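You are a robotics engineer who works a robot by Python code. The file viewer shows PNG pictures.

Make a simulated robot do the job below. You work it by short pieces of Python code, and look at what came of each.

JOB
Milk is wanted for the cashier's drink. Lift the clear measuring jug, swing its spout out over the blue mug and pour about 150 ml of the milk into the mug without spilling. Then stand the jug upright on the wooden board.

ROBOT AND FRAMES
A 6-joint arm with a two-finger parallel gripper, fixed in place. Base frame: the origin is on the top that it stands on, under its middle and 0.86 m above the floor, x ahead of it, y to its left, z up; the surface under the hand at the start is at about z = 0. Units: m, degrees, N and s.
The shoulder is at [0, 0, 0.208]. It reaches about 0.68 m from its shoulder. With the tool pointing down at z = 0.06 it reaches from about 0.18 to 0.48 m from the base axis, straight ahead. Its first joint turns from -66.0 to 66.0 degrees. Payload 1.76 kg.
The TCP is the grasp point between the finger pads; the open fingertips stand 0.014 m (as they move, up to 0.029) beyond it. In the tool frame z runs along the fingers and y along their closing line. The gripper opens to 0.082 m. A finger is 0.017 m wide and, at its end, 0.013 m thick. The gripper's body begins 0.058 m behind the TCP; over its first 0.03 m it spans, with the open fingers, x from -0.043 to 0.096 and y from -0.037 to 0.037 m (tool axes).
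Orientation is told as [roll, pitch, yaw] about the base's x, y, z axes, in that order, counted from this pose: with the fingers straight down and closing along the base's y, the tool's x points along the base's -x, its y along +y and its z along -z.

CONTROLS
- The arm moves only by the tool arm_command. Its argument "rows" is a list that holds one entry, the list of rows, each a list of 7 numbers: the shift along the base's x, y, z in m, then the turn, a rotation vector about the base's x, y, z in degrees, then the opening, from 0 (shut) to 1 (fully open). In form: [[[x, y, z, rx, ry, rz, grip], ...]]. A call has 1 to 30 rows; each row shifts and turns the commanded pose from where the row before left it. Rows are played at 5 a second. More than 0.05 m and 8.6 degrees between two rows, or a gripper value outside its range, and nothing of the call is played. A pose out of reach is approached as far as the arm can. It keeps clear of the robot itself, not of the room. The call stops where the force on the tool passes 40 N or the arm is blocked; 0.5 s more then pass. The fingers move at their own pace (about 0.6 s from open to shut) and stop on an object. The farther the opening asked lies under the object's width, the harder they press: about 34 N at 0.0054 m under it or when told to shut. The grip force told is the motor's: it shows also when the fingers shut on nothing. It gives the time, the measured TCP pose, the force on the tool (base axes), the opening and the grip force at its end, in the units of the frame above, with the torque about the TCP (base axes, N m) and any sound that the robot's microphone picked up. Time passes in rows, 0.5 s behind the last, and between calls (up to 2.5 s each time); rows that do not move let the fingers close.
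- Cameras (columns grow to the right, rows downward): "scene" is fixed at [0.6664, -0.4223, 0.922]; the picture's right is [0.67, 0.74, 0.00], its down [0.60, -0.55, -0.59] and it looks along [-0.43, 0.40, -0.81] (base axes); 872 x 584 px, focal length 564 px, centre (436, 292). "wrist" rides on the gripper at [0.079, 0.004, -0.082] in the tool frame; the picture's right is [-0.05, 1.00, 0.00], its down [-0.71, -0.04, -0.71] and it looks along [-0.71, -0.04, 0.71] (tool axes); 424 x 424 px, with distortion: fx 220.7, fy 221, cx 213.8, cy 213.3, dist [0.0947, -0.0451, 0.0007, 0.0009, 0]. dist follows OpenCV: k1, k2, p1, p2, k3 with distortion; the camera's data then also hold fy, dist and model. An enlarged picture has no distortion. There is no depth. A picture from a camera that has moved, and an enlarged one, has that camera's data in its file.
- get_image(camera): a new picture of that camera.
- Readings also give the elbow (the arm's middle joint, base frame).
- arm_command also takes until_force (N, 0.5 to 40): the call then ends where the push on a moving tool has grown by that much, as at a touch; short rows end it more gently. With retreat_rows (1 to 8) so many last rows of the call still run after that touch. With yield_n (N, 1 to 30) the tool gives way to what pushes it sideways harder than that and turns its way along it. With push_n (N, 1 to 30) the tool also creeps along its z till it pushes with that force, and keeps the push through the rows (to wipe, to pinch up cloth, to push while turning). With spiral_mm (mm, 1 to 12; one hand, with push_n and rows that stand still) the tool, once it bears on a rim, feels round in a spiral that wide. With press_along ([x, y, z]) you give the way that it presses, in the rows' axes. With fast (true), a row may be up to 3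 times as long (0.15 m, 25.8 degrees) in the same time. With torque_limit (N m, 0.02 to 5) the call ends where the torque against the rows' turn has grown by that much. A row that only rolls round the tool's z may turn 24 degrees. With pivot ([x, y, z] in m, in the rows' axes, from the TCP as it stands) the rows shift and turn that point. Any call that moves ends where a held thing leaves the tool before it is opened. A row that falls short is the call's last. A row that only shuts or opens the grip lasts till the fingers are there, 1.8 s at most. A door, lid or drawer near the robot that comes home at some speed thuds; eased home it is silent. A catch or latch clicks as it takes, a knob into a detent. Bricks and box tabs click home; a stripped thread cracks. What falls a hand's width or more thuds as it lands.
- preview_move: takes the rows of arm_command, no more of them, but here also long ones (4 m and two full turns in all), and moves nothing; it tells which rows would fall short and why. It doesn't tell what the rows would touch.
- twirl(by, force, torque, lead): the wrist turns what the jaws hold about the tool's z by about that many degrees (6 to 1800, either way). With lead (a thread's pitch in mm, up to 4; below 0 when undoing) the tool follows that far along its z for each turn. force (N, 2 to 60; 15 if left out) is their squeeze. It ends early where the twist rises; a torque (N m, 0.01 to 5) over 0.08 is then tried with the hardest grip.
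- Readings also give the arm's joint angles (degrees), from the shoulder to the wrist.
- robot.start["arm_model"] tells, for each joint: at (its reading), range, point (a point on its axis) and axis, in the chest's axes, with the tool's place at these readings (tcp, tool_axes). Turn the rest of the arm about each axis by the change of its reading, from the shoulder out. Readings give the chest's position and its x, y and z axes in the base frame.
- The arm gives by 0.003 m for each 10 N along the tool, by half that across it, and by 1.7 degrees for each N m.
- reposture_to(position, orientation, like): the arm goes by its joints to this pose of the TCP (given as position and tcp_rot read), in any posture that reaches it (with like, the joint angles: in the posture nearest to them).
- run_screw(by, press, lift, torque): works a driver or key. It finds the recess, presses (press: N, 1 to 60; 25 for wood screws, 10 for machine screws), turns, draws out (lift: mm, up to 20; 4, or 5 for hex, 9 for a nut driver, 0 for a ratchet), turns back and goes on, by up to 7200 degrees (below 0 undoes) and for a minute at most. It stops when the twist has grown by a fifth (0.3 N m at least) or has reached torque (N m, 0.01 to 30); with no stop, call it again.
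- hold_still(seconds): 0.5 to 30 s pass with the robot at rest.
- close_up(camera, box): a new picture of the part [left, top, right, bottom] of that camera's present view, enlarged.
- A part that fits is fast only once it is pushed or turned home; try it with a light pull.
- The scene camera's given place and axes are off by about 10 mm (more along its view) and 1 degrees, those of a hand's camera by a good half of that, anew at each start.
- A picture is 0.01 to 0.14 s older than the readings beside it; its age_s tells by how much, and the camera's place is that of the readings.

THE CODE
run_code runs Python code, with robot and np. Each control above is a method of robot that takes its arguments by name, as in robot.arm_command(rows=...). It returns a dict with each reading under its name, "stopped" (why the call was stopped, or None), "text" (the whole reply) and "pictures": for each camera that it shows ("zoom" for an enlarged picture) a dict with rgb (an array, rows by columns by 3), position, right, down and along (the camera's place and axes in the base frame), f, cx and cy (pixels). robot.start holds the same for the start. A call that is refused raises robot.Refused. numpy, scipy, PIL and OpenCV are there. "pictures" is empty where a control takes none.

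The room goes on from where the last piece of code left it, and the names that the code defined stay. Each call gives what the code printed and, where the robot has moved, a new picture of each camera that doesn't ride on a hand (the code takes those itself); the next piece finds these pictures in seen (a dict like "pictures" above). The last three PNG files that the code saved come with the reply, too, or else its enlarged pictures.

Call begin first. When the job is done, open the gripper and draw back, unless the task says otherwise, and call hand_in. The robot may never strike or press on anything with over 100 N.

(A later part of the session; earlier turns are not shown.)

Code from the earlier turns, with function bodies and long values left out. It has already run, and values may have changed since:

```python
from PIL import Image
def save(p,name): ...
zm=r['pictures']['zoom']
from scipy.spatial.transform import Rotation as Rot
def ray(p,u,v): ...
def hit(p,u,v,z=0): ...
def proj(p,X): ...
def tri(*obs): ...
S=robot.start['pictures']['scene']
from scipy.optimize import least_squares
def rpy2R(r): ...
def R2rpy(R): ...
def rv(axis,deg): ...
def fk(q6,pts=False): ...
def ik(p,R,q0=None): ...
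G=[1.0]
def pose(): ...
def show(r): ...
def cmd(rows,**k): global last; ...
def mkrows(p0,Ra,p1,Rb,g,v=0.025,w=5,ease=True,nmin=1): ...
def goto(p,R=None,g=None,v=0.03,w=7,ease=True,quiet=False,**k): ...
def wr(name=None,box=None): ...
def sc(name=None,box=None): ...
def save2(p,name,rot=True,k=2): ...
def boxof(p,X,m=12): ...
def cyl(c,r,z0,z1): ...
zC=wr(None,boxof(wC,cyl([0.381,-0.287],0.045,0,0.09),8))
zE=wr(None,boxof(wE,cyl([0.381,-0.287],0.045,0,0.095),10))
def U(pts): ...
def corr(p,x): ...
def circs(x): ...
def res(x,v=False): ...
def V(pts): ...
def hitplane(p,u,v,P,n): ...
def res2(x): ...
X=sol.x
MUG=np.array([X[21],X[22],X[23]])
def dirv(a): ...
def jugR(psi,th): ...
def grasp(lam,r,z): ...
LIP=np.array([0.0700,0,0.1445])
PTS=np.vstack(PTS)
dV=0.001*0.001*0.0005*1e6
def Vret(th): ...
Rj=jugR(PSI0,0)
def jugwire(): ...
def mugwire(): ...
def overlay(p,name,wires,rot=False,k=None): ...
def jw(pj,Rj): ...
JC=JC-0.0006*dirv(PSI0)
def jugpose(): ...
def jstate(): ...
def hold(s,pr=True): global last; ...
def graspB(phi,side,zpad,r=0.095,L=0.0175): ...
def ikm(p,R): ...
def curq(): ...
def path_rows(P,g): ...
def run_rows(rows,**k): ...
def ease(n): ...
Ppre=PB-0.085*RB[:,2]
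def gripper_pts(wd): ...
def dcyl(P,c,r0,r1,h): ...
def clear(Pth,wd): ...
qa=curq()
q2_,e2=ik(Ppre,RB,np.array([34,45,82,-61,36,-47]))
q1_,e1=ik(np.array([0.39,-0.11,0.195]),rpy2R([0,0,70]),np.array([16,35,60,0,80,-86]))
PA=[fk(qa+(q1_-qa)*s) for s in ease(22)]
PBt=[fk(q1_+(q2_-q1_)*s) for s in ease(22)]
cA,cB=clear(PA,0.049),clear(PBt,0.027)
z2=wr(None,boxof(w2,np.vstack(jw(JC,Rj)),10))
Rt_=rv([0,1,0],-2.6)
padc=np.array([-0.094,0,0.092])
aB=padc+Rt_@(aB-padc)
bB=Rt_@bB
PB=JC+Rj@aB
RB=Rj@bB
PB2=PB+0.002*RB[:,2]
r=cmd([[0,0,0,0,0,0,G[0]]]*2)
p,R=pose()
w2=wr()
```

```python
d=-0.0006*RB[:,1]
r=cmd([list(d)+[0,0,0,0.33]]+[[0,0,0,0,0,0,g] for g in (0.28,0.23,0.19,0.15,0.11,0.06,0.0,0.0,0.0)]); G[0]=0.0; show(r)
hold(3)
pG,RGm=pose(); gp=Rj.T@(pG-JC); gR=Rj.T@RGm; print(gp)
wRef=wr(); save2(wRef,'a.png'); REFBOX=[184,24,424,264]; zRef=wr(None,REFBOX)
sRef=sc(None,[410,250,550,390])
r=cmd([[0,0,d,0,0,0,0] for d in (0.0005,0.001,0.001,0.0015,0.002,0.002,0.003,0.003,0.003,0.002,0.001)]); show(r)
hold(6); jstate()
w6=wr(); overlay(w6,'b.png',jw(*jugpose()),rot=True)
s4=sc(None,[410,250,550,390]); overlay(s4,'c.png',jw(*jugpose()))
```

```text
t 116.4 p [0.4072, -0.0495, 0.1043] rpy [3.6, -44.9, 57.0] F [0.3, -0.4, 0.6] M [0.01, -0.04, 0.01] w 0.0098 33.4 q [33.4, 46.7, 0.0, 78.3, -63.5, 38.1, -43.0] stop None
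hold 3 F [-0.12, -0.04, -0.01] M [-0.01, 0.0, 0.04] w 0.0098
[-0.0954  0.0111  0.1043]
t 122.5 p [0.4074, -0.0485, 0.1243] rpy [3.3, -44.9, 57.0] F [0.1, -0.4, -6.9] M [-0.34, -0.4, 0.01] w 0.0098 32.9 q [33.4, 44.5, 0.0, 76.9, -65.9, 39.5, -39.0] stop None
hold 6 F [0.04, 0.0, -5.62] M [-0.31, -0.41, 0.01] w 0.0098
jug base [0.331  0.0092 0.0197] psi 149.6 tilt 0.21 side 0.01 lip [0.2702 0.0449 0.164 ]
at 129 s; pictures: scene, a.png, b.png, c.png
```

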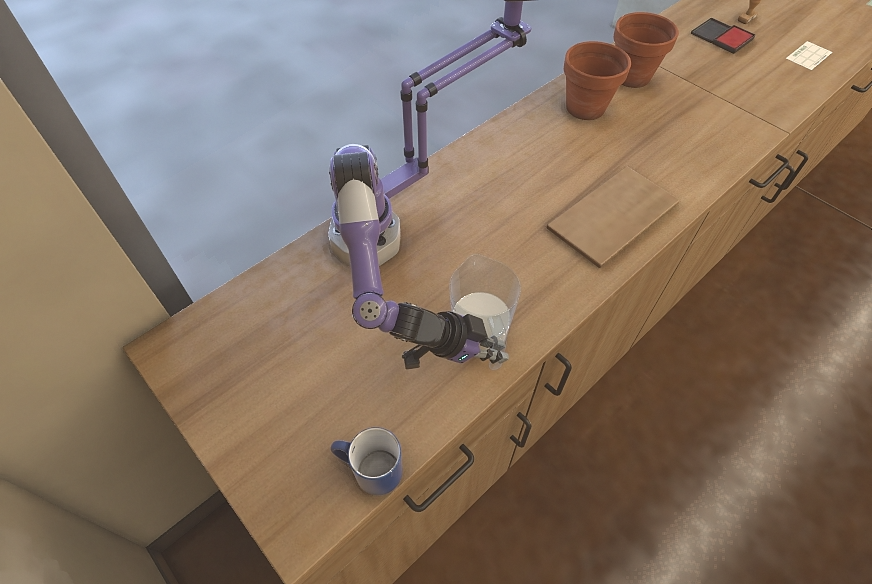

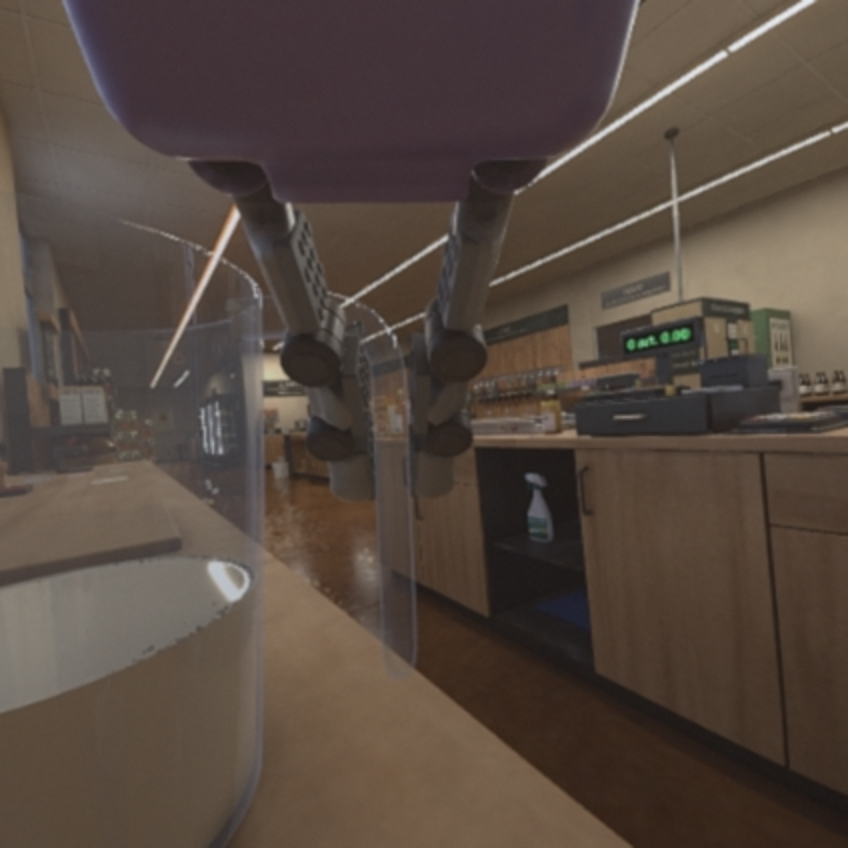

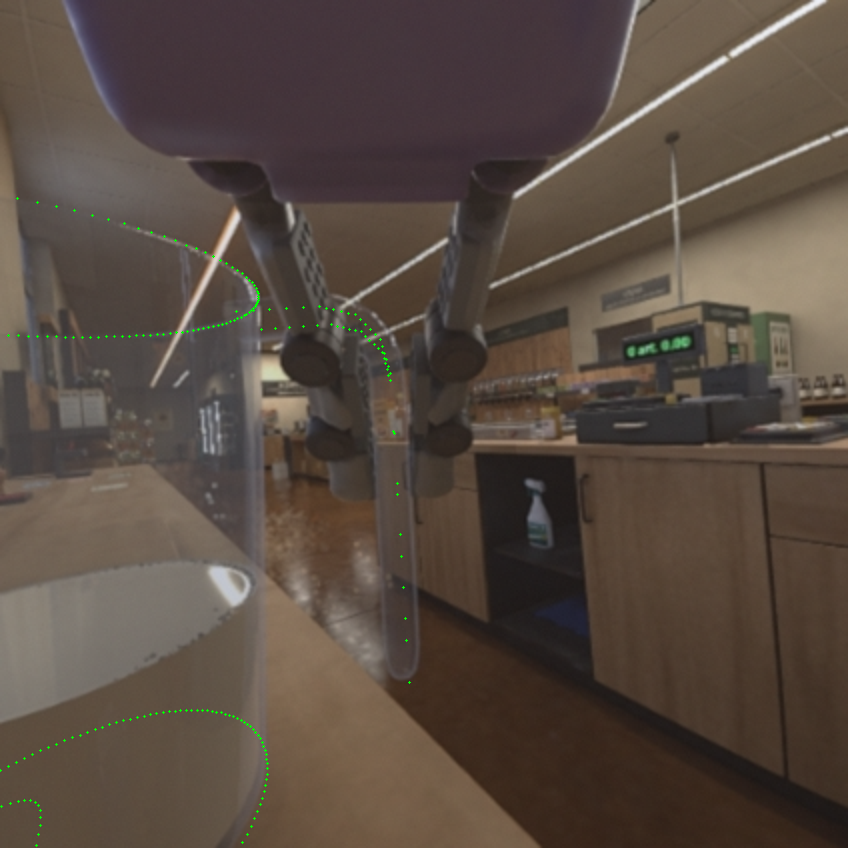

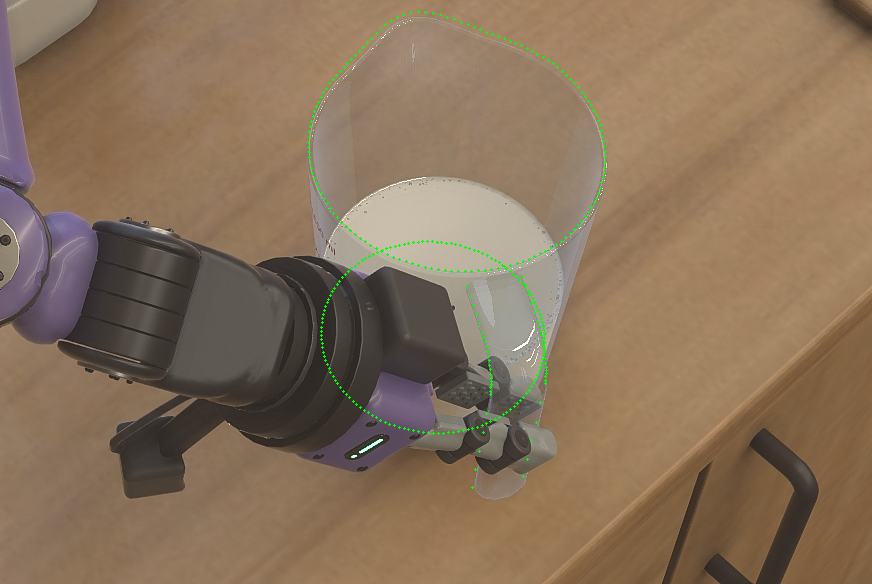

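```python
za=wr(None,REFBOX)
Fw=hold(20)
zb=wr(None,REFBOX)
Image.fromarray(np.hstack([z['rgb'][::-1,::-1] for z in (zRef,za,zb)])).save('a.png')
qm,qc,qe=corr(zm,X),corr(zC,X),corr(zE,X)
print(tri((qm,247,235),(qc,*U([(745,350)])[0]),(qe,*U([(641,205)])[0])))
P,_=tri((qm,247,235),(qc,*U([(745,350)])[0]),(qe,*U([(641,205)])[0])); ah=np.degrees(np.arctan2(*(P-MUG)[[1,0]])); print(ah)
MH=[]
for pt in [(565,203),(620,213),(690,255),(740,330),(745,380),(720,435),(640,485)]:
    Q=hitplane(qc,*U([pt])[0],MUG,dirv(ah+90)); print(round((Q-MUG)@dirv(ah),4),round(Q[2],4)); MH+=[Q+dirv(ah+90)*t for t in(-.008,0,.008)]
a_=np.radians(np.arange(0,360,8)); MP=np.vstack([MH]+[np.c_[MUG[0]+.041*np.cos(a_),MUG[1]+.041*np.sin(a_),z+0*a_] for z in(.095,.07,.04)])
# jug's outer skin
a_=np.radians(np.arange(-180,180,4)); JP=np.vstack([np.c_[R*np.cos(a_),R*np.sin(a_),z+0*a_] for z in np.linspace(0,.145,50) for R in [0.0501+0.0089*z/.145+0.0115*np.exp(-(np.degrees(a_)/19)**2)*np.clip((z-.10)/.045,0,1)]])
from scipy.spatial import cKDTree
JT=cKDTree(JP)
def jclear(pj,Rq): return JT.query((MP-pj)@Rq)[0].min(), (pj+JP@Rq.T)[:,2].min()
for psi in (60,45,30,20):
    q=np.array([35,26,93,38,3,-41]);
    for th in (45,52,60):
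        Rq=jugR(psi,th); L=MUG+[0,0,0.025]-0.012*dirv(psi); pj=L-Rq@LIP
        q,e=ik(pj+Rq@gp,Rq@gR,q); print(psi,th,q.round(0),round(e,1),np.round(jclear(pj,Rq),4))
```

```text
hold 20 F [0.03, 0.05, -5.56] M [-0.34, -0.44, -0.03] w 0.0098
(array([ 0.3353, -0.3336,  0.0572]), [0.0009393078627107289, 0.00330580480290357, 0.0037292579179036348])
-148.9390501154345
0.0425 0.087
0.0516 0.0878
0.0638 0.0821
0.074 0.0671
0.0767 0.0546
0.0745 0.0375
0.062 0.0156
60 45 [ 47.  29.  88.  15.   6. -45.] 0.0 [0.0082 0.0315]
60 52 [ 42.  27.  90.  22.   3. -48.] 0.0 [0.0126 0.0463]
60 60 [ 37.  26.  91.  31.  -1. -51.] 0.0 [0.0174 0.0646]
45 45 [ 38.  25.  95.  34.   8. -33.] 0.0 [0.0054 0.0315]
45 52 [ 33.  26.  93.  42.   7. -38.] 0.0 [0.0126 0.0463]
45 60 [ 28.  28.  90.  51.   6. -43.] 0.0 [0.0175 0.0646]
30 45 [ 29.  26.  95.  53.  15. -24.] 0.0 [0.0051 0.0315]
30 52 [ 25.  29.  89.  62.  16. -31.] 0.0 [0.0127 0.0463]
30 60 [ 21.  34.  81.  71.  16. -40.] 0.0 [0.0175 0.0646]
20 45 [ 23.  29.  91.  66.  22. -20.] 0.0 [0.0049 0.0315]
20 52 [ 20.  34.  82.  75.  23. -30.] 0.0 [0.0126 0.0463]
20 60 [ 17.  41.  70.  84.  22. -43.] 0.8 [0.0174 0.0646]
at 149 s; pictures: scene, a.png
```

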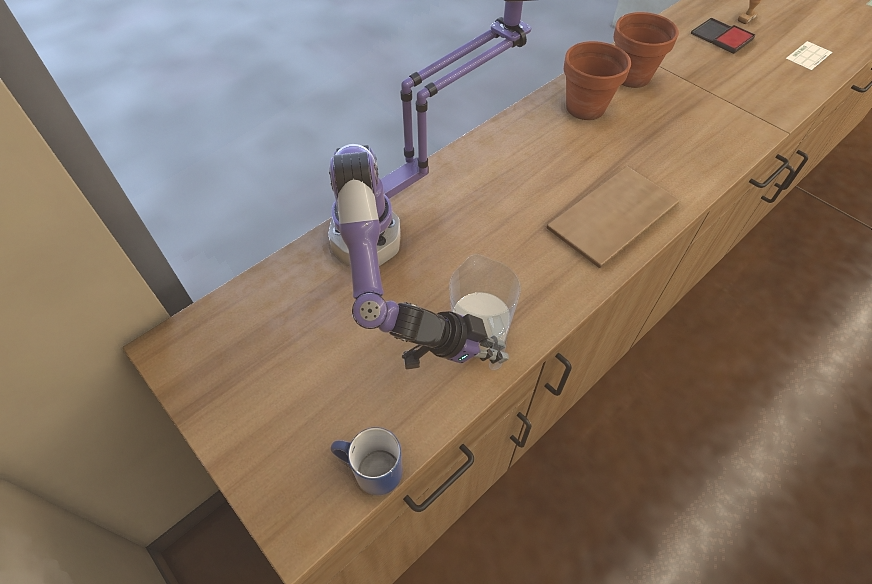

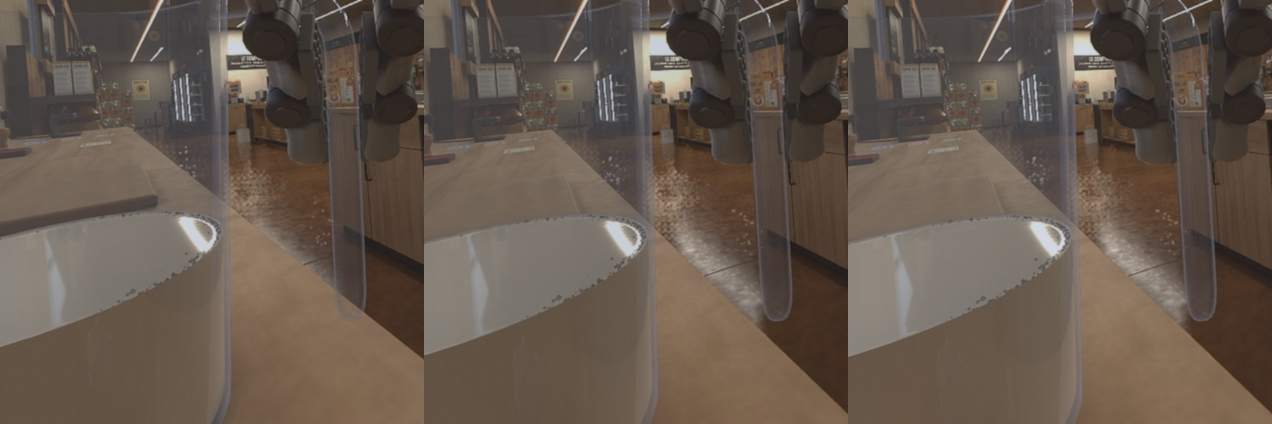

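```python
def jtool(pj,psi,th):
    Rq=jugR(psi,th); return np.array(pj)+Rq@gp,Rq@gR
def seg(A,B,n=30,about=np.zeros(3)):
    # A,B=(point,psi,theta); the point rides at 'about' in the jug frame
    out=[]
    for s in ease(n):
        psi=A[1]+(B[1]-A[1])*s; th=A[2]+(B[2]-A[2])*s; P=np.array(A[0])+(np.array(B[0])-A[0])*s
        Rq=jugR(psi,th); out.append((P-Rq@about,Rq))
    return out
def check(J,q):
    E=[];Q=[];C=[];g=gripper_pts(0.01)
    for pj,Rq in J[::3]:
        p,R=pj+Rq@gp,Rq@gR; q,e=ik(p,R,q);E.append(e);Q.append(q); W=p+g@R.T
        C.append((*jclear(pj,Rq),cKDTree(W).query(MP)[0].min(),W[:,2].min()))
    Q=np.array(Q); print('err',round(max(E),1),'qmin',Q.min(0).round(0),'qmax',Q.max(0).round(0),'clear jug-mug,jug z,hand-mug,hand z',np.min(C,0)); return q
def jrows(J): return path_rows([(pj+Rq@gp,Rq@gR) for pj,Rq in J],0.0)
PSI=55
W0=([0.331,0.009,0.02],149.6,0); W1=([0.36,-0.07,0.09],110,0); W2=([0.36,-0.19,0.135],80,0); W3=([0.335,-0.34,0.135],PSI,5)
segs=[seg(W0,W1),seg(W1,W2),seg(W2,W3)]
L3=np.array(W3[0])+jugR(PSI,5)@LIP; LP=MUG-0.012*dirv(PSI)
W4=(LP-0.005*dirv(PSI)+[0,0,0.10],PSI,30); W5=(LP+[0,0,0.042],PSI,45)
segs+=[seg((L3,PSI,5),W4,about=LIP),seg(W4,W5,about=LIP)]
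q=curq()
for J in segs: q=check(J,q); print('  max row',np.abs(jrows(J)).max(0))
```

```text
err 0.0 qmin [ 33.  23.  77. -66.  32. -39.] qmax [ 47.  45.  93. -51.  40. -25.] clear jug-mug,jug z,hand-mug,hand z [0.1366 0.02   0.088  0.0939]
  max row [0.0015 0.0061 0.0037 0.     0.     2.0697 0.    ]
err 0.0 qmin [ 47.  17.  89. -51.  32. -25.] qmax [ 59.  23.  93. -42.  34. -12.] clear jug-mug,jug z,hand-mug,hand z [0.0452 0.09   0.094  0.1639]
  max row [0.0026 0.0062 0.0024 0.     0.     1.5679 0.    ]
err 5.9 qmin [ 59.  17.  79. -42.  33. -12.] qmax [ 64.  23.  89. -21.  35. -11.] clear jug-mug,jug z,hand-mug,hand z [0.0357 0.1306 0.1181 0.2089]
  max row [0.003  0.0064 0.0004 0.2426 0.1108 1.3066 0.    ]
err 5.9 qmin [ 55.  23.  78. -21.  24. -35.] qmax [ 64.  26.  79.   5.  35. -11.] clear jug-mug,jug z,hand-mug,hand z [0.0207 0.0794 0.1606 0.2076]
  max row [0.0007 0.0018 0.0002 1.0703 0.7494 0.     0.    ]
err 0.0 qmin [ 44.  25.  79.   5.   9. -42.] qmax [ 55.  26.  89.  21.  24. -35.] clear jug-mug,jug z,hand-mug,hand z [0.0214 0.0485 0.1451 0.1908]
  max row [0.0007 0.001  0.0009 0.6422 0.4497 0.     0.    ]
at 149 s; pictures: none, as the robot has not moved
```

```python
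W2=([0.36,-0.18,0.14],75,0); W3=([0.335,-0.32,0.145],50,10)
L3=np.array(W3[0])+jugR(50,10)@LIP
W4=(LP-0.005*dirv(PSI)+[0,0,0.11],PSI,30); W5=(LP+[0,0,0.045],PSI,45)
segs=[seg(W0,W1),seg(W1,W2),seg(W2,W3),seg((L3,50,10),W4,about=LIP),seg(W4,W5,about=LIP)]
q=curq()
for J in segs: q=check(J,q)
for J in segs[:2]:
    r=run_rows(jrows(J)); jstate()
    if r['stopped']: break
hold(2)
w6=wr(); overlay(w6,'b.png',jw(*jugpose()),rot=True)
s4=sc(None,boxof(S,np.vstack(jw(*jugpose())+mugwire()),25)); overlay(s4,'c.png',jw(*jugpose())+mugwire())
```

```text
err 0.0 qmin [ 33.  23.  77. -66.  32. -39.] qmax [ 47.  45.  93. -51.  40. -25.] clear jug-mug,jug z,hand-mug,hand z [0.1366 0.02   0.088  0.0939]
err 0.0 qmin [ 47.  11.  93. -51.  31. -25.] qmax [ 57.  23.  97. -36.  32. -11.] clear jug-mug,jug z,hand-mug,hand z [0.0543 0.09   0.097  0.1639]
err 0.0 qmin [ 57.  10.  89. -36.  32. -13.] qmax [ 58.  13.  97.  -8.  33. -11.] clear jug-mug,jug z,hand-mug,hand z [0.0414 0.1363 0.1246 0.2139]
err 0.0 qmin [ 55.  13.  77.  -8.  26. -35.] qmax [ 57.  26.  89.   5.  33. -13.] clear jug-mug,jug z,hand-mug,hand z [0.0244 0.0894 0.1646 0.2176]
err 0.0 qmin [ 44.  25.  77.   5.   9. -42.] qmax [ 55.  26.  89.  21.  26. -35.] clear jug-mug,jug z,hand-mug,hand z [0.0236 0.0515 0.1476 0.1938]
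t 154.9 p [0.3807, -0.1643, 0.1945] rpy [3.3, -44.6, 17.5] F [-0.3, -0.2, -6.3] M [-0.49, -0.12, 0.03] w 0.0098 33.6 q [47.3, 23.1, 0.0, 92.8, -51.3, 32.2, -25.5] stop None
jug base [ 0.358  -0.0714  0.0898] psi 110.1 tilt 0.20 side 0.31 lip [ 0.3345 -0.0049  0.2341]
t 161.5 p [0.3234, -0.2692, 0.2434] rpy [3.8, -44.8, -17.8] F [0.5, 0.1, -4.8] M [-0.5, 0.21, -0.01] w 0.0098 33.6 q [57.5, 11.2, 0.0, 96.3, -36.1, 31.8, -10.5] stop None
jug base [ 0.3585 -0.1795  0.1393] psi 75.1 tilt -0.15 side 0.09 lip [ 0.3766 -0.1123  0.284 ]
hold 2 F [-0.1, 0.06, -5.79] M [-0.48, 0.21, 0.01] w 0.0098
at 164 s; pictures: scene, b.png, c.png
```

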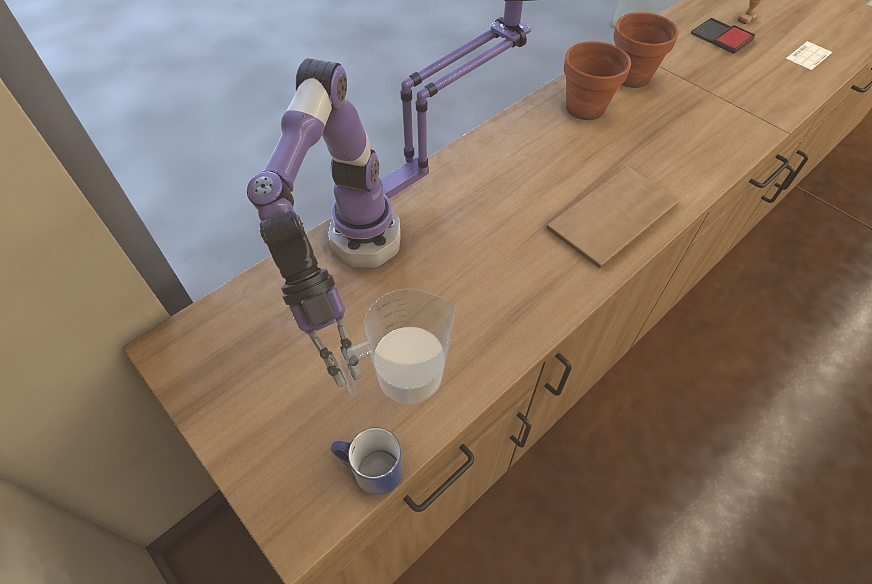

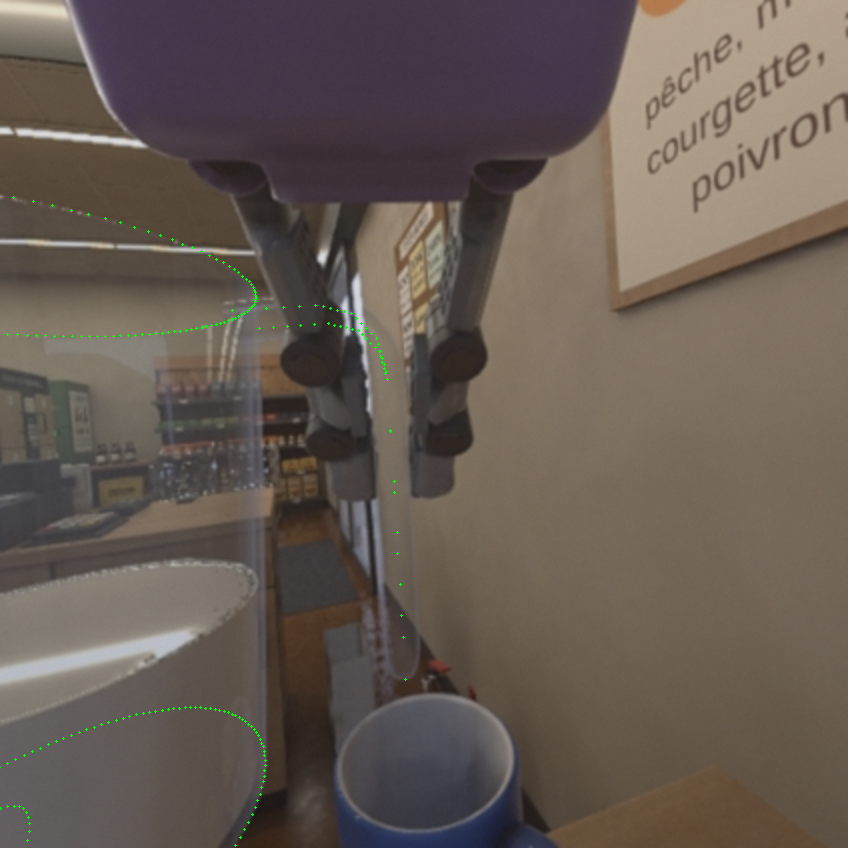

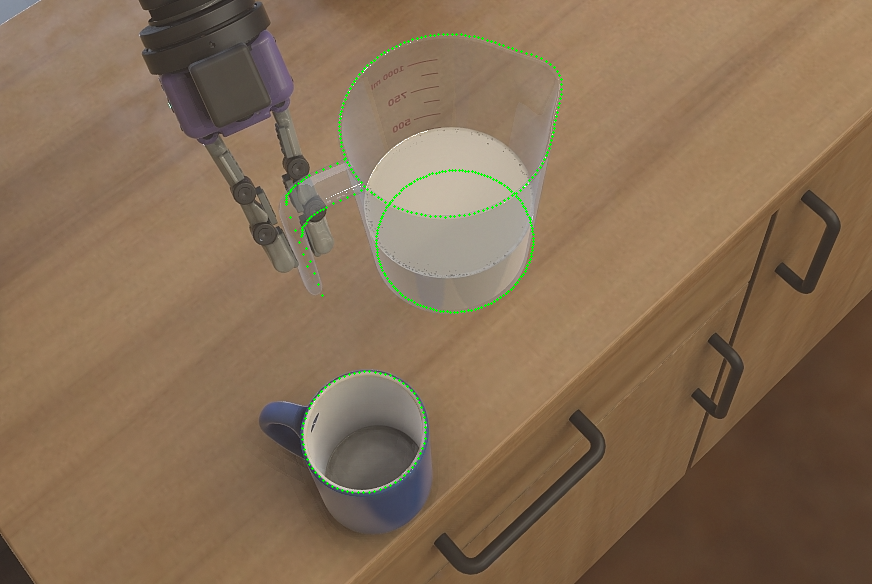

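```python
hold(4)
pjA,RjA=jugpose()
sScale0=sc('a.png',[365,285,455,375]); sMug0=sc('b.png',[335,415,425,505])
for J in segs[2:4]:
    r=run_rows(jrows(J)); jstate()
    if r['stopped']: break
s4=sc(None,boxof(S,np.vstack(jw(*jugpose())+mugwire()),25)); overlay(s4,'c.png',jw(*jugpose())+mugwire())
```

```text
hold 4 F [0.05, 0.12, -5.59] M [-0.5, 0.18, 0.0] w 0.0098
t 173.6 p [0.2773, -0.3715, 0.2629] rpy [-10.3, -44.0, -32.4] F [-0.3, 0.4, -6.1] M [-0.32, 0.34, 0.01] w 0.0098 33.2 q [57.3, 13.5, 0.0, 88.2, -8.6, 33.4, -13.0] stop None
jug base [ 0.3333 -0.3192  0.1436] psi 50.6 tilt 9.94 side 0.53 lip [ 0.3938 -0.2474  0.2739]
t 179.9 p [0.2868, -0.4365, 0.2504] rpy [-36.3, -38.4, -10.7] F [-0.3, -0.3, -6.5] M [-0.25, 0.19, -0.01] w 0.0098 33.2 q [54.6, 26.0, 0.0, 76.7, 5.0, 26.5, -35.3] stop None
jug base [ 0.3122 -0.4177  0.1122] psi 54.8 tilt 30.19 side 0.51 lip [ 0.3896 -0.3093  0.2019]
at 180 s; pictures: scene, a.png, b.png, c.png
```

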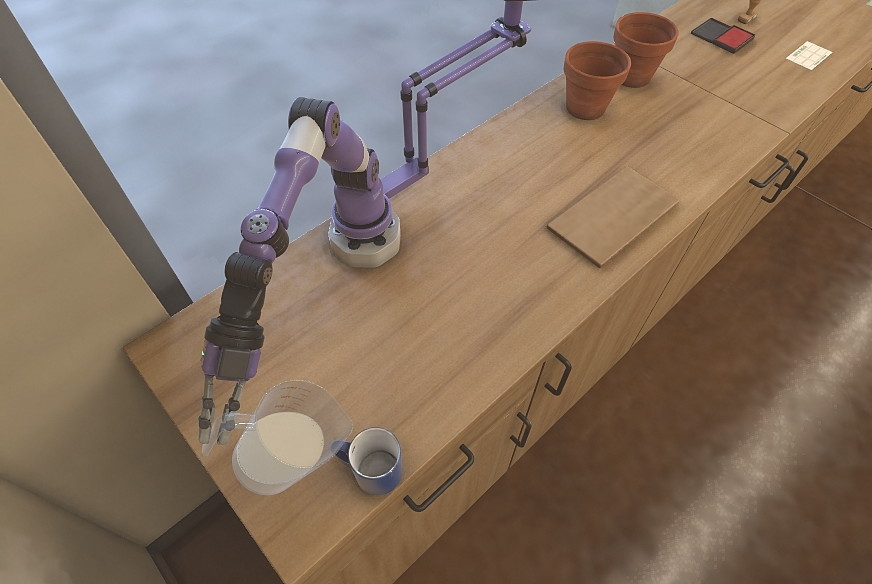

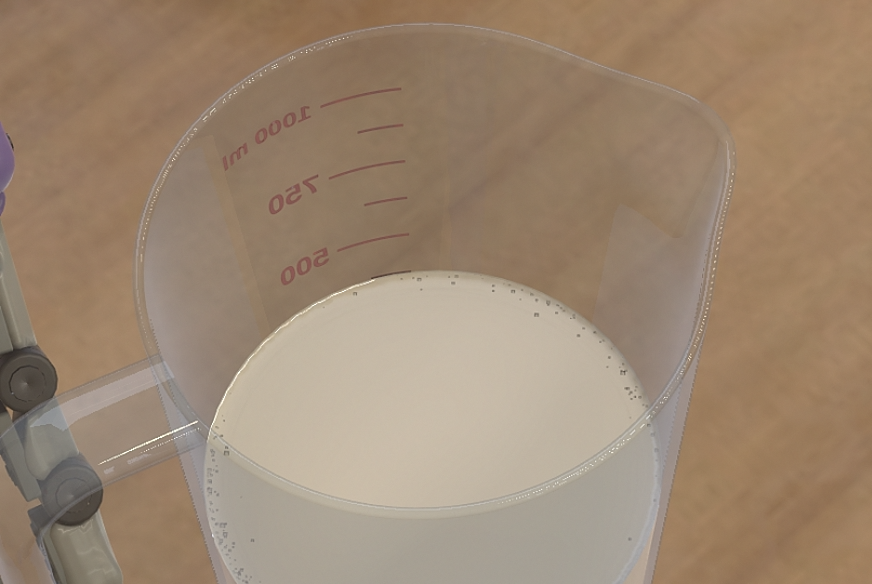

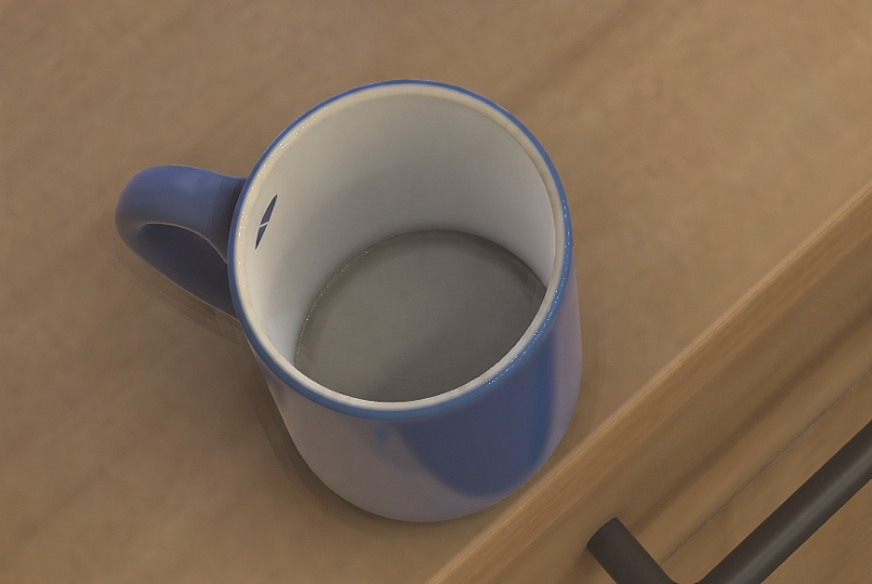

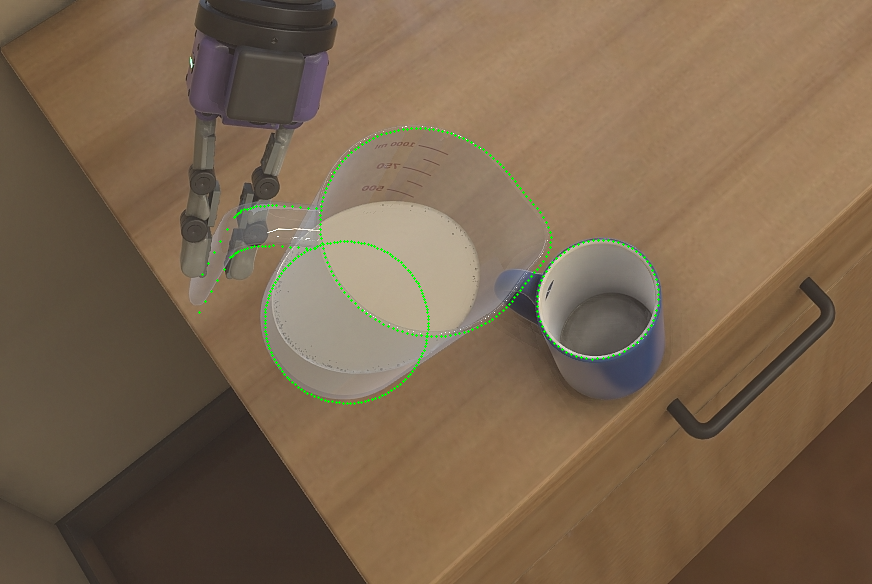

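```python
def curlip():
    pj,Rq=jugpose(); t=Rq[:,1]; psi=np.degrees(np.arctan2(t[1],t[0]))-90; th=np.degrees(np.arctan2(-Rq[2,0],Rq[2,2])); return pj+Rq@LIP,psi,th
J=seg(curlip(),W5,about=LIP); check(J,curq())
r=run_rows(jrows(J)); hold(3); jstate(); print('target lip',W5[0])
F45=hold(20)
PBOX=[255,385,425,525]
s4=sc('a.png',PBOX); overlay(s4,'b.png',jw(*jugpose())+mugwire())
w6=wr(); overlay(w6,'c.png',jw(*jugpose())+mugwire(),rot=True)
```

```text
err 0.0 qmin [ 44.  25.  78.   5.   9. -42.] qmax [ 55.  25.  89.  21.  25. -35.] clear jug-mug,jug z,hand-mug,hand z [0.0236 0.0515 0.1476 0.1938]
t 185.9 p [0.3021, -0.4176, 0.2279] rpy [-51.7, -31.3, -1.2] F [-0.2, 0.3, -5.1] M [-0.11, 0.13, 0.02] w 0.0098 32.9 q [44.5, 25.3, 0.0, 87.9, 20.8, 10.5, -42.7] stop None
hold 3 F [0.11, -0.01, -5.67] M [-0.14, 0.15, 0.04] w 0.0098
jug base [ 0.307  -0.4277  0.0865] psi 55.3 tilt 44.66 side 0.56 lip [ 0.3936 -0.3036  0.14  ]
target lip [ 0.3933 -0.3044  0.1396]
hold 20 F [-0.03, 0.04, -5.61] M [-0.14, 0.15, 0.0] w 0.0098
at 209 s; pictures: scene, a.png, b.png, c.png
```

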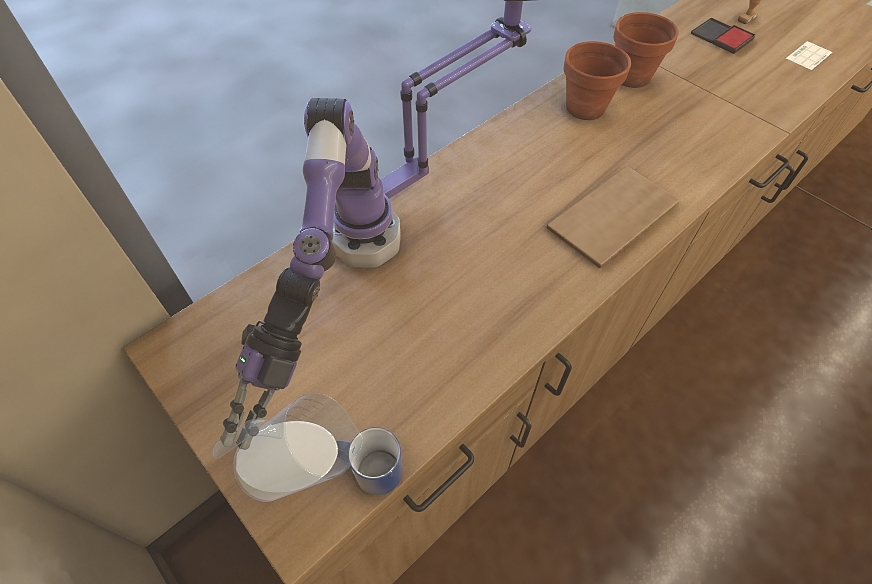

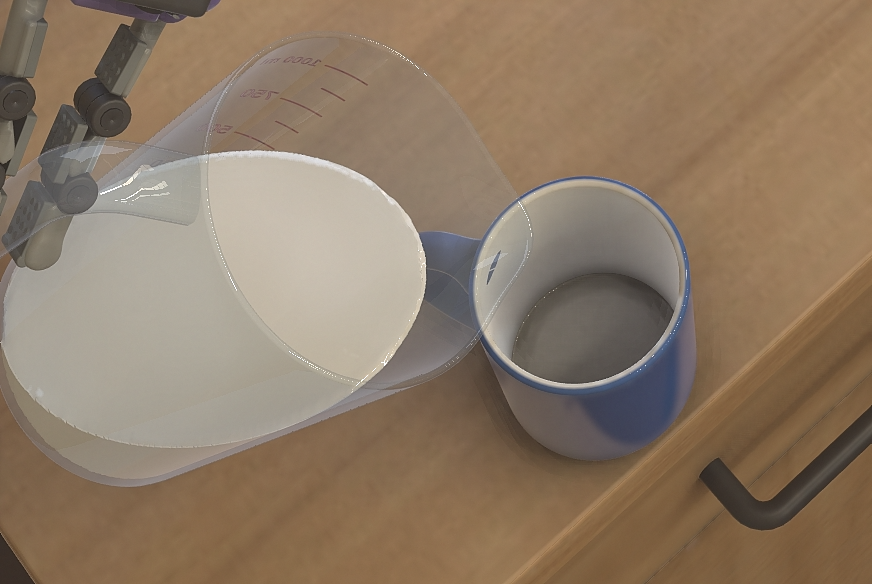

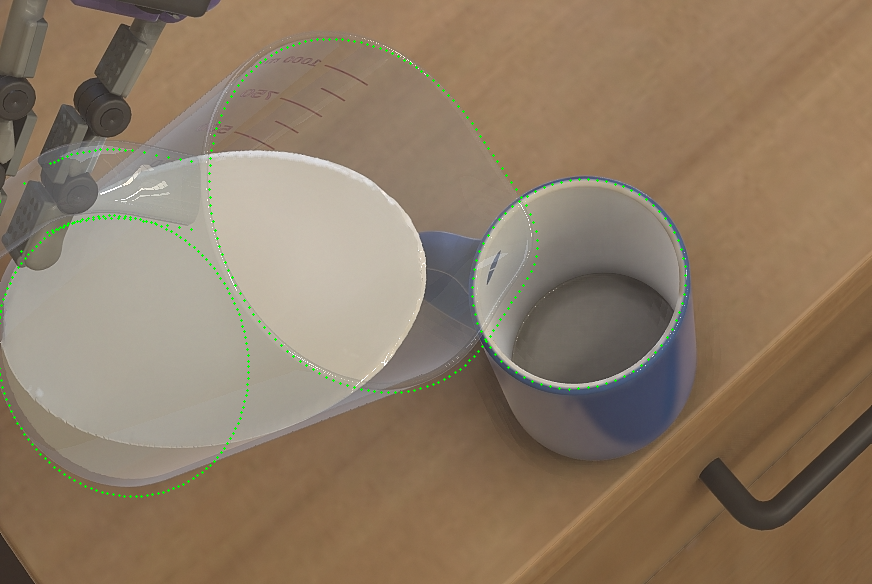

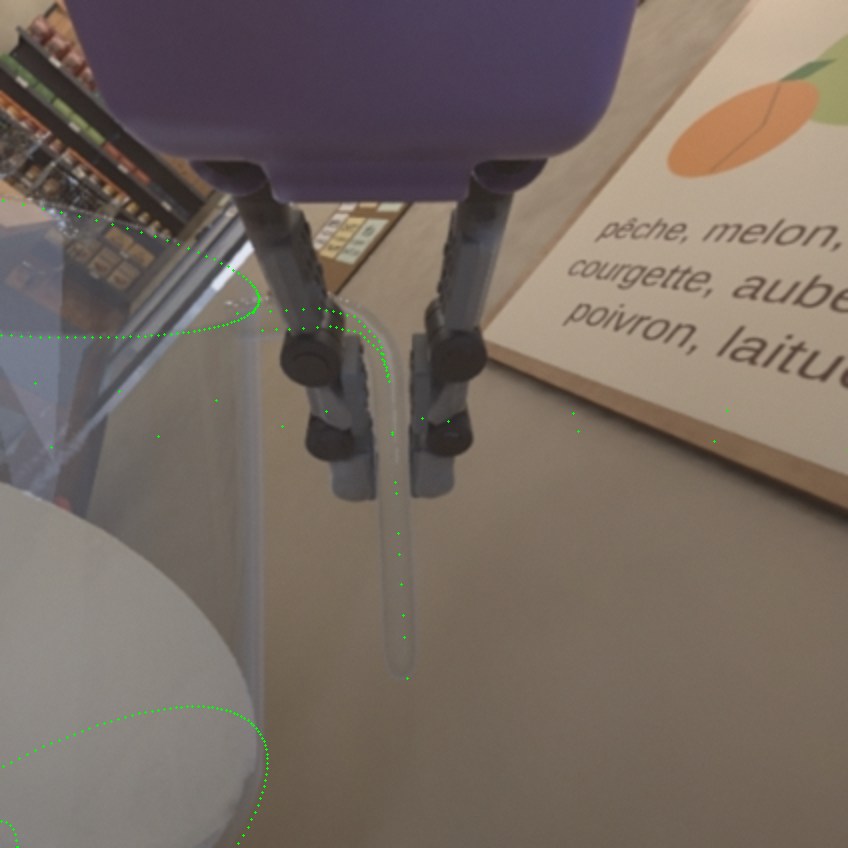

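```python
LP=MUG-0.008*dirv(PSI)-0.002*dirv(PSI+90)
W6=(LP+[0,0,0.028],PSI,50)
J=seg(curlip(),W6,n=24,about=LIP); check(J,curq())
r=run_rows(jrows(J)); hold(4); jstate(); print('target lip',W6[0])
s5=sc('a.png',[300,400,420,510]); s5b=sc(None,PBOX); overlay(s5b,'b.png',jw(*jugpose())+mugwire())
# predicted lip drop line
pj,Rq=jugpose(); L=pj+Rq@LIP; print(proj(corr(s5,X),[L,[L[0],L[1],MUG[2]],MUG]))
```

```text
err 0.0 qmin [ 40.  25.  89.  21.   5. -43.] qmax [ 45.  26.  90.  27.   9. -42.] clear jug-mug,jug z,hand-mug,hand z [0.0128 0.0449 0.1375 0.1898]
t 214.1 p [0.3089, -0.4084, 0.2238] rpy [-57.0, -28.3, 1.1] F [-0.1, 0.2, -5.6] M [-0.1, 0.12, 0.0] w 0.0098 33.2 q [40.0, 26.5, 0.0, 89.6, 27.8, 5.9, -43.8] stop None
hold 4 F [-0.04, -0.04, -5.59] M [-0.05, 0.14, 0.02] w 0.0098
jug base [ 0.3063 -0.4297  0.0837] psi 54.9 tilt 50.15 side 0.39 lip [ 0.396  -0.3024  0.1225]
target lip [ 0.3972 -0.3023  0.1226]
[[471.5526 252.6683]
 [481.1762 286.9116]
 [512.0134 278.8525]]
at 218 s; pictures: scene, a.png, b.png
```

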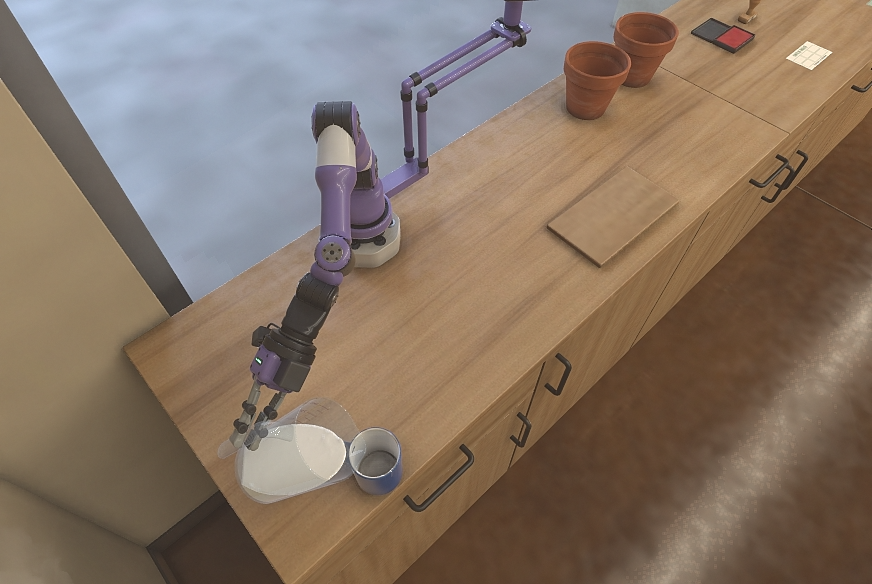

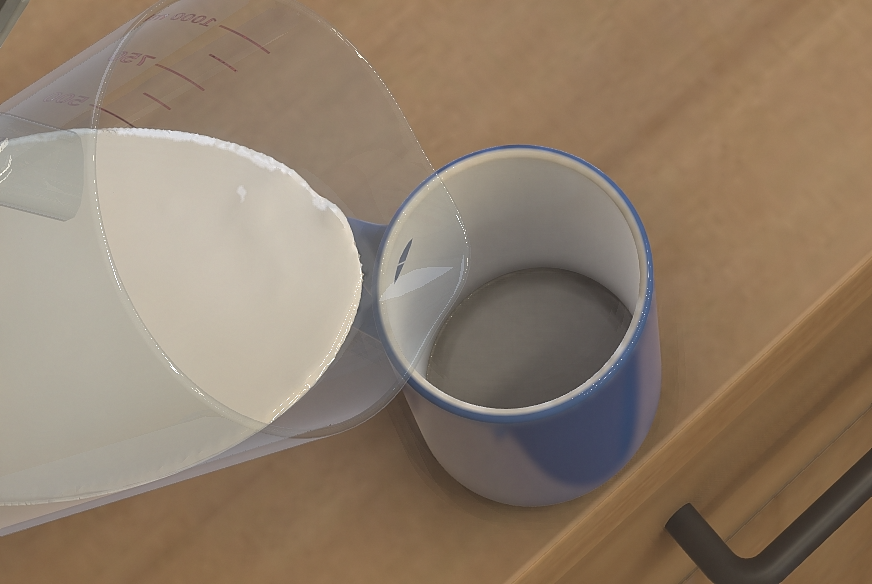

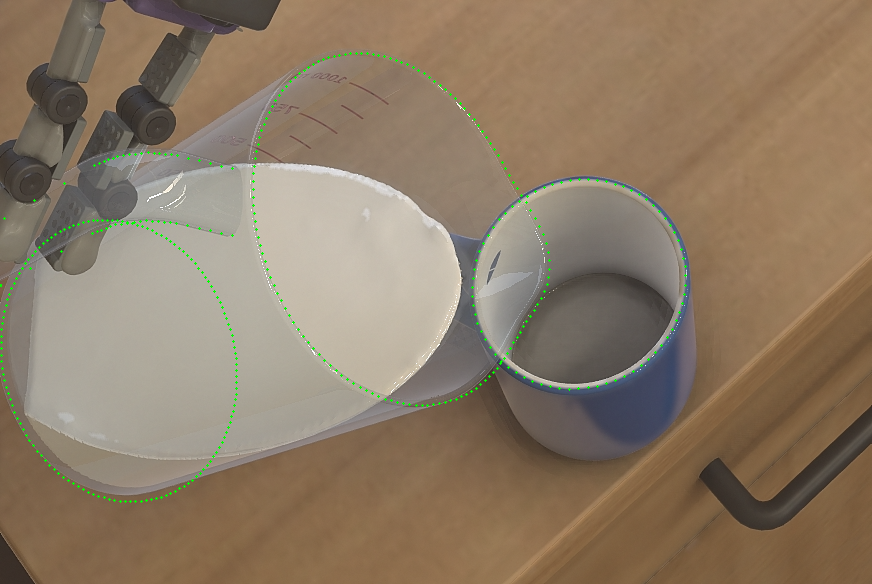

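```python
q_=corr(s5b,X)
for uv in [(38,290),(32,350),(27,410)]:
    P=hitplane(q_,*uv,pj+Rq[:,2]*0.0035,Rq[:,2]); print(Rq.T@(P-pj),'level below lip',(pj+Rq@LIP)[2]-P[2])
TAX=dirv(PSI+90)
def tilt(steps):
    p,R=pose(); pj,Rq=jugpose(); piv=pj+Rq@LIP-p
    r=cmd([[0,0,0,*(TAX*d),0.0] for d in steps],pivot=[float(x) for x in piv])
    L,psi,th=curlip(); print('t',r['clock'],'tilt %.2f'%th,'lip',L,'F',r['contact_force'],r['stopped']); return r
MB=[300,400,420,510]
pics=[]
r=tilt([0.1,0.2]+[0.3]*7+[0.24]*12); pics.append(sc(None,MB))      # to about 55.4
if not r['stopped']:
    r=tilt([0.24]*12+[0]*3); pics.append(sc(None,MB))               # to about 58.3
r=tilt([-0.4,-0.8,-1.2,-1.2,-1.2,-1.2,-0.9,-0.5,-0.2]); 
hold(3); F1=hold(20); print('poured ml',(F1[2]+5.60)/9.81/1.03*1000)
for i,p_ in enumerate(pics): save(p_,'ab'[i]+'.png')
s6=sc('c.png',MB)
```

```text
[-0.0384  0.0173  0.0035] level below lip 0.007044642039237686
[-0.0396 -0.0041  0.0035] level below lip 0.00626982078385116
[-0.0403 -0.0247  0.0035] level below lip 0.0058164642003459555
t 222.9 tilt 55.42 lip [ 0.3971 -0.302   0.1232] F [-0.9, 0.3, -5.6] None
t 226.8 tilt 58.60 lip [ 0.3987 -0.3032  0.1228] F [0.2, 0.4, -4.7] None
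t 229.8 tilt 51.20 lip [ 0.3961 -0.3026  0.1218] F [0.2, -0.4, -5.5] None
hold 3 F [-0.02, 0.05, -5.03] M [-0.06, 0.11, 0.01] w 0.0098
hold 20 F [-0.02, 0.03, -5.07] M [-0.07, 0.08, 0.01] w 0.0098
poured ml 52.45291608523097
at 253 s; pictures: scene, a.png, b.png, c.png
```

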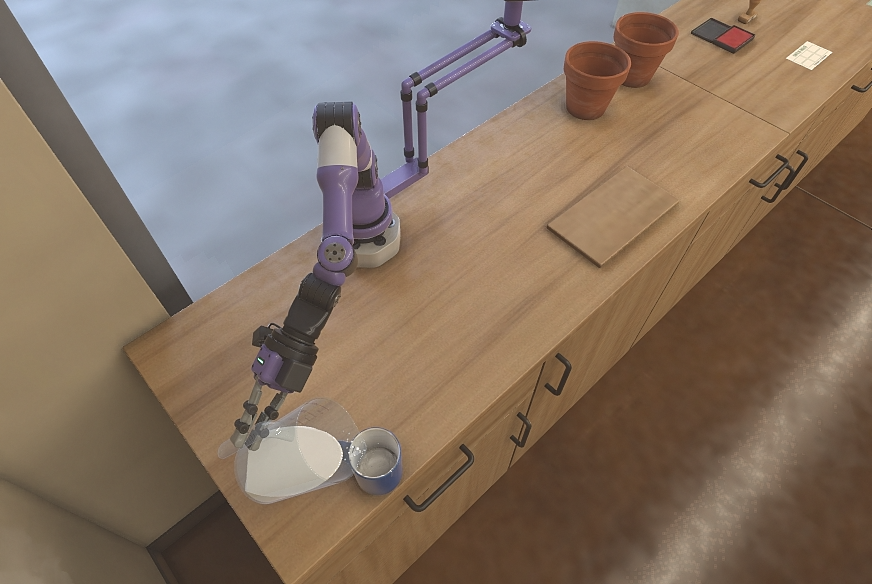

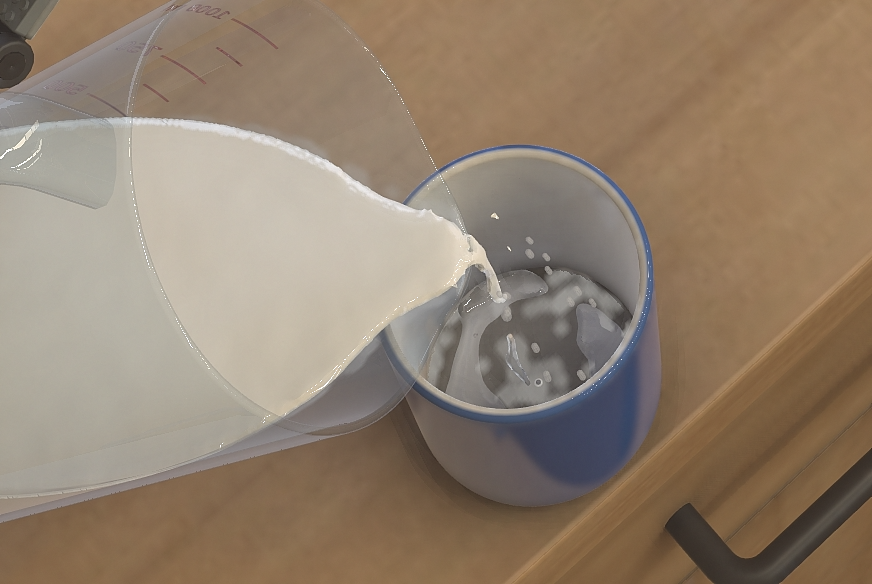

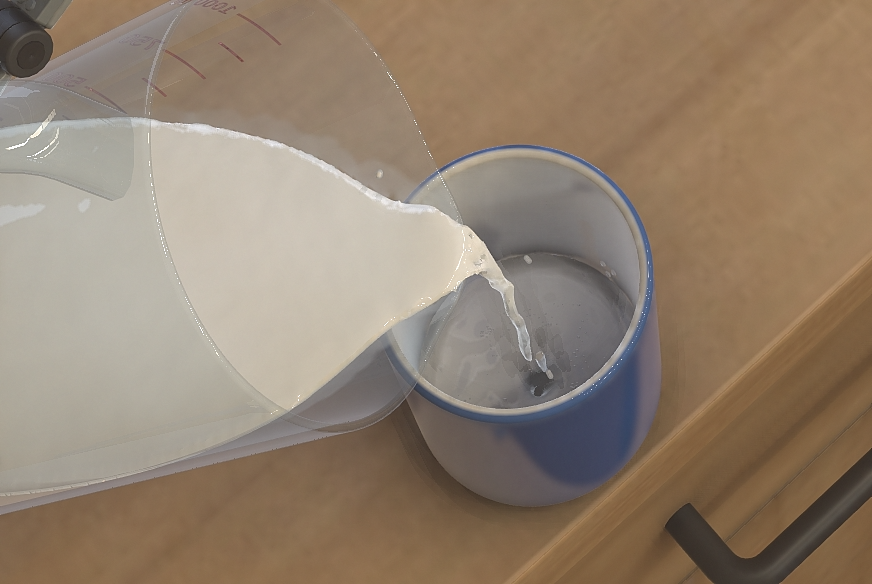

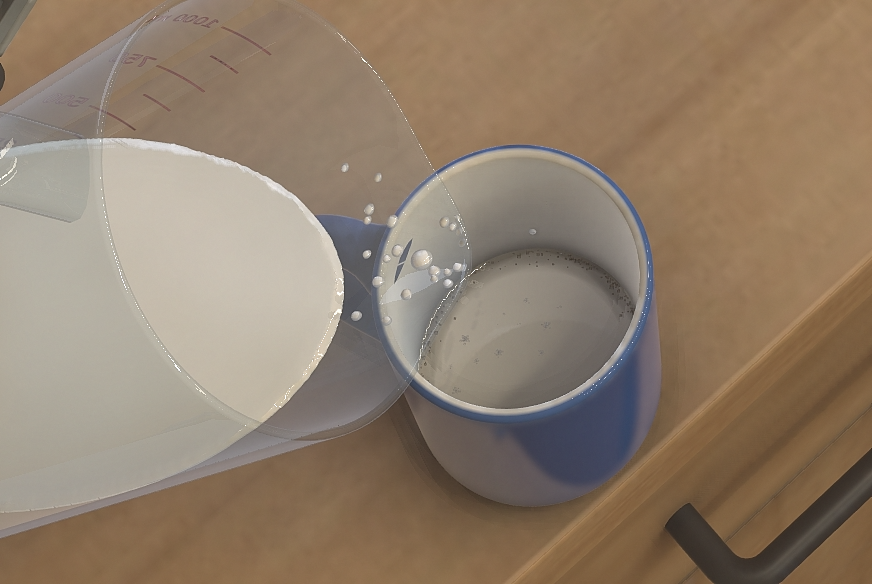

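```python
ths=np.arange(46,72,1.0); Vt=np.array([Vret(t) for t in ths])
def area(th):
    n=np.array([-np.sin(np.radians(th)),0,np.cos(np.radians(th))]); d=(PTS-LIP)@n; return ((d>0)&(d<0.005)).sum()*dV/5
At=np.array([area(t) for t in ths]); print(At[::4])
def sim(V,th0,calls,k,n,off=0):
    tt=[0];aa=[th0]
    for c in calls:
        for d in c: tt.append(tt[-1]+0.2); aa.append(aa[-1]+d)
        tt.append(tt[-1]+0.85); aa.append(aa[-1])
    Qm=0;V0=V
    for t in np.arange(0,tt[-1],0.02):
        th=np.interp(t,tt,aa)+off; h=max(0,(V-np.interp(th,ths,Vt))/np.interp(th,ths,At)); Q=k*h**n; V-=Q*0.02; Qm=max(Qm,Q)
    return V0-V,Qm,max(aa)
from scipy.optimize import brentq
c1=[[0.1,0.2]+[0.3]*7+[0.24]*12,[0.265]*12+[0]*3,[-0.4,-0.8,-1.2,-1.2,-1.2,-1.2,-0.9,-0.5,-0.2]]
back=[-0.5,-1.0,-1.4,-1.4,-1.4,-1.4,-1.2,-0.8,-0.4]
for V0,n in ((400,2),(400,2.5),(400,1.5),(390,2),(410,2)):
    k=brentq(lambda k:sim(V0,50.15,c1,k,n)[0]-52.5,1e-3,10)
    out=[]
    for nh in (5,8,12):
        c2=[[0.2,0.4]+[0.5]*13+[0.35]*8,[0.18]*10+[0]*nh,back]
        out.append(np.round(sim(V0-52.5,51.2,c2,k,n),1))
    print(V0,n,round(k,3),round(sim(V0,50.15,c1,k,n)[1],1),out)
def muglevel(p,pts):
    q=corr(p,X); f=lambda v:[np.hypot(*(hit(q,a,b,v[0])[:2]-MUG[:2]))-v[1] for a,b in pts]
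    return least_squares(f,[0.03,0.035]).x
print(muglevel(s6,[(418,370),(428,325),(450,285),(485,260),(535,248),(585,258),(620,285),(636,310)]))
print(muglevel(s5,[(427,375),(440,325),(465,293),(500,274),(545,267),(590,278),(620,300),(632,318)]))
```

```text
[13.1182 13.8824 13.8661 12.8752 11.6014 10.0178  8.0368]
400 2 0.33 16.9 [array([98. , 21. , 62.9]), array([102.5,  21. ,  62.9]), array([107.4,  21. ,  62.9])]
400 2.5 0.137 18.9 [array([99. , 23.8, 62.9]), array([102.9,  23.8,  62.9]), array([107.2,  23.8,  62.9])]
400 1.5 0.78 14.8 [array([95.3, 17.9, 62.9]), array([100.4,  17.9,  62.9]), array([106.3,  17.9,  62.9])]
390 2 0.444 18.1 [array([97.8, 22.4, 62.9]), array([101.9,  22.4,  62.9]), array([106.3,  22.4,  62.9])]
410 2 0.253 15.9 [array([97.9, 19.8, 62.9]), array([102.7,  19.8,  62.9]), array([108.1,  19.8,  62.9])]
[0.0244 0.0341]
[0.0102 0.0333]
at 253 s; pictures: none, as the robot has not moved
```

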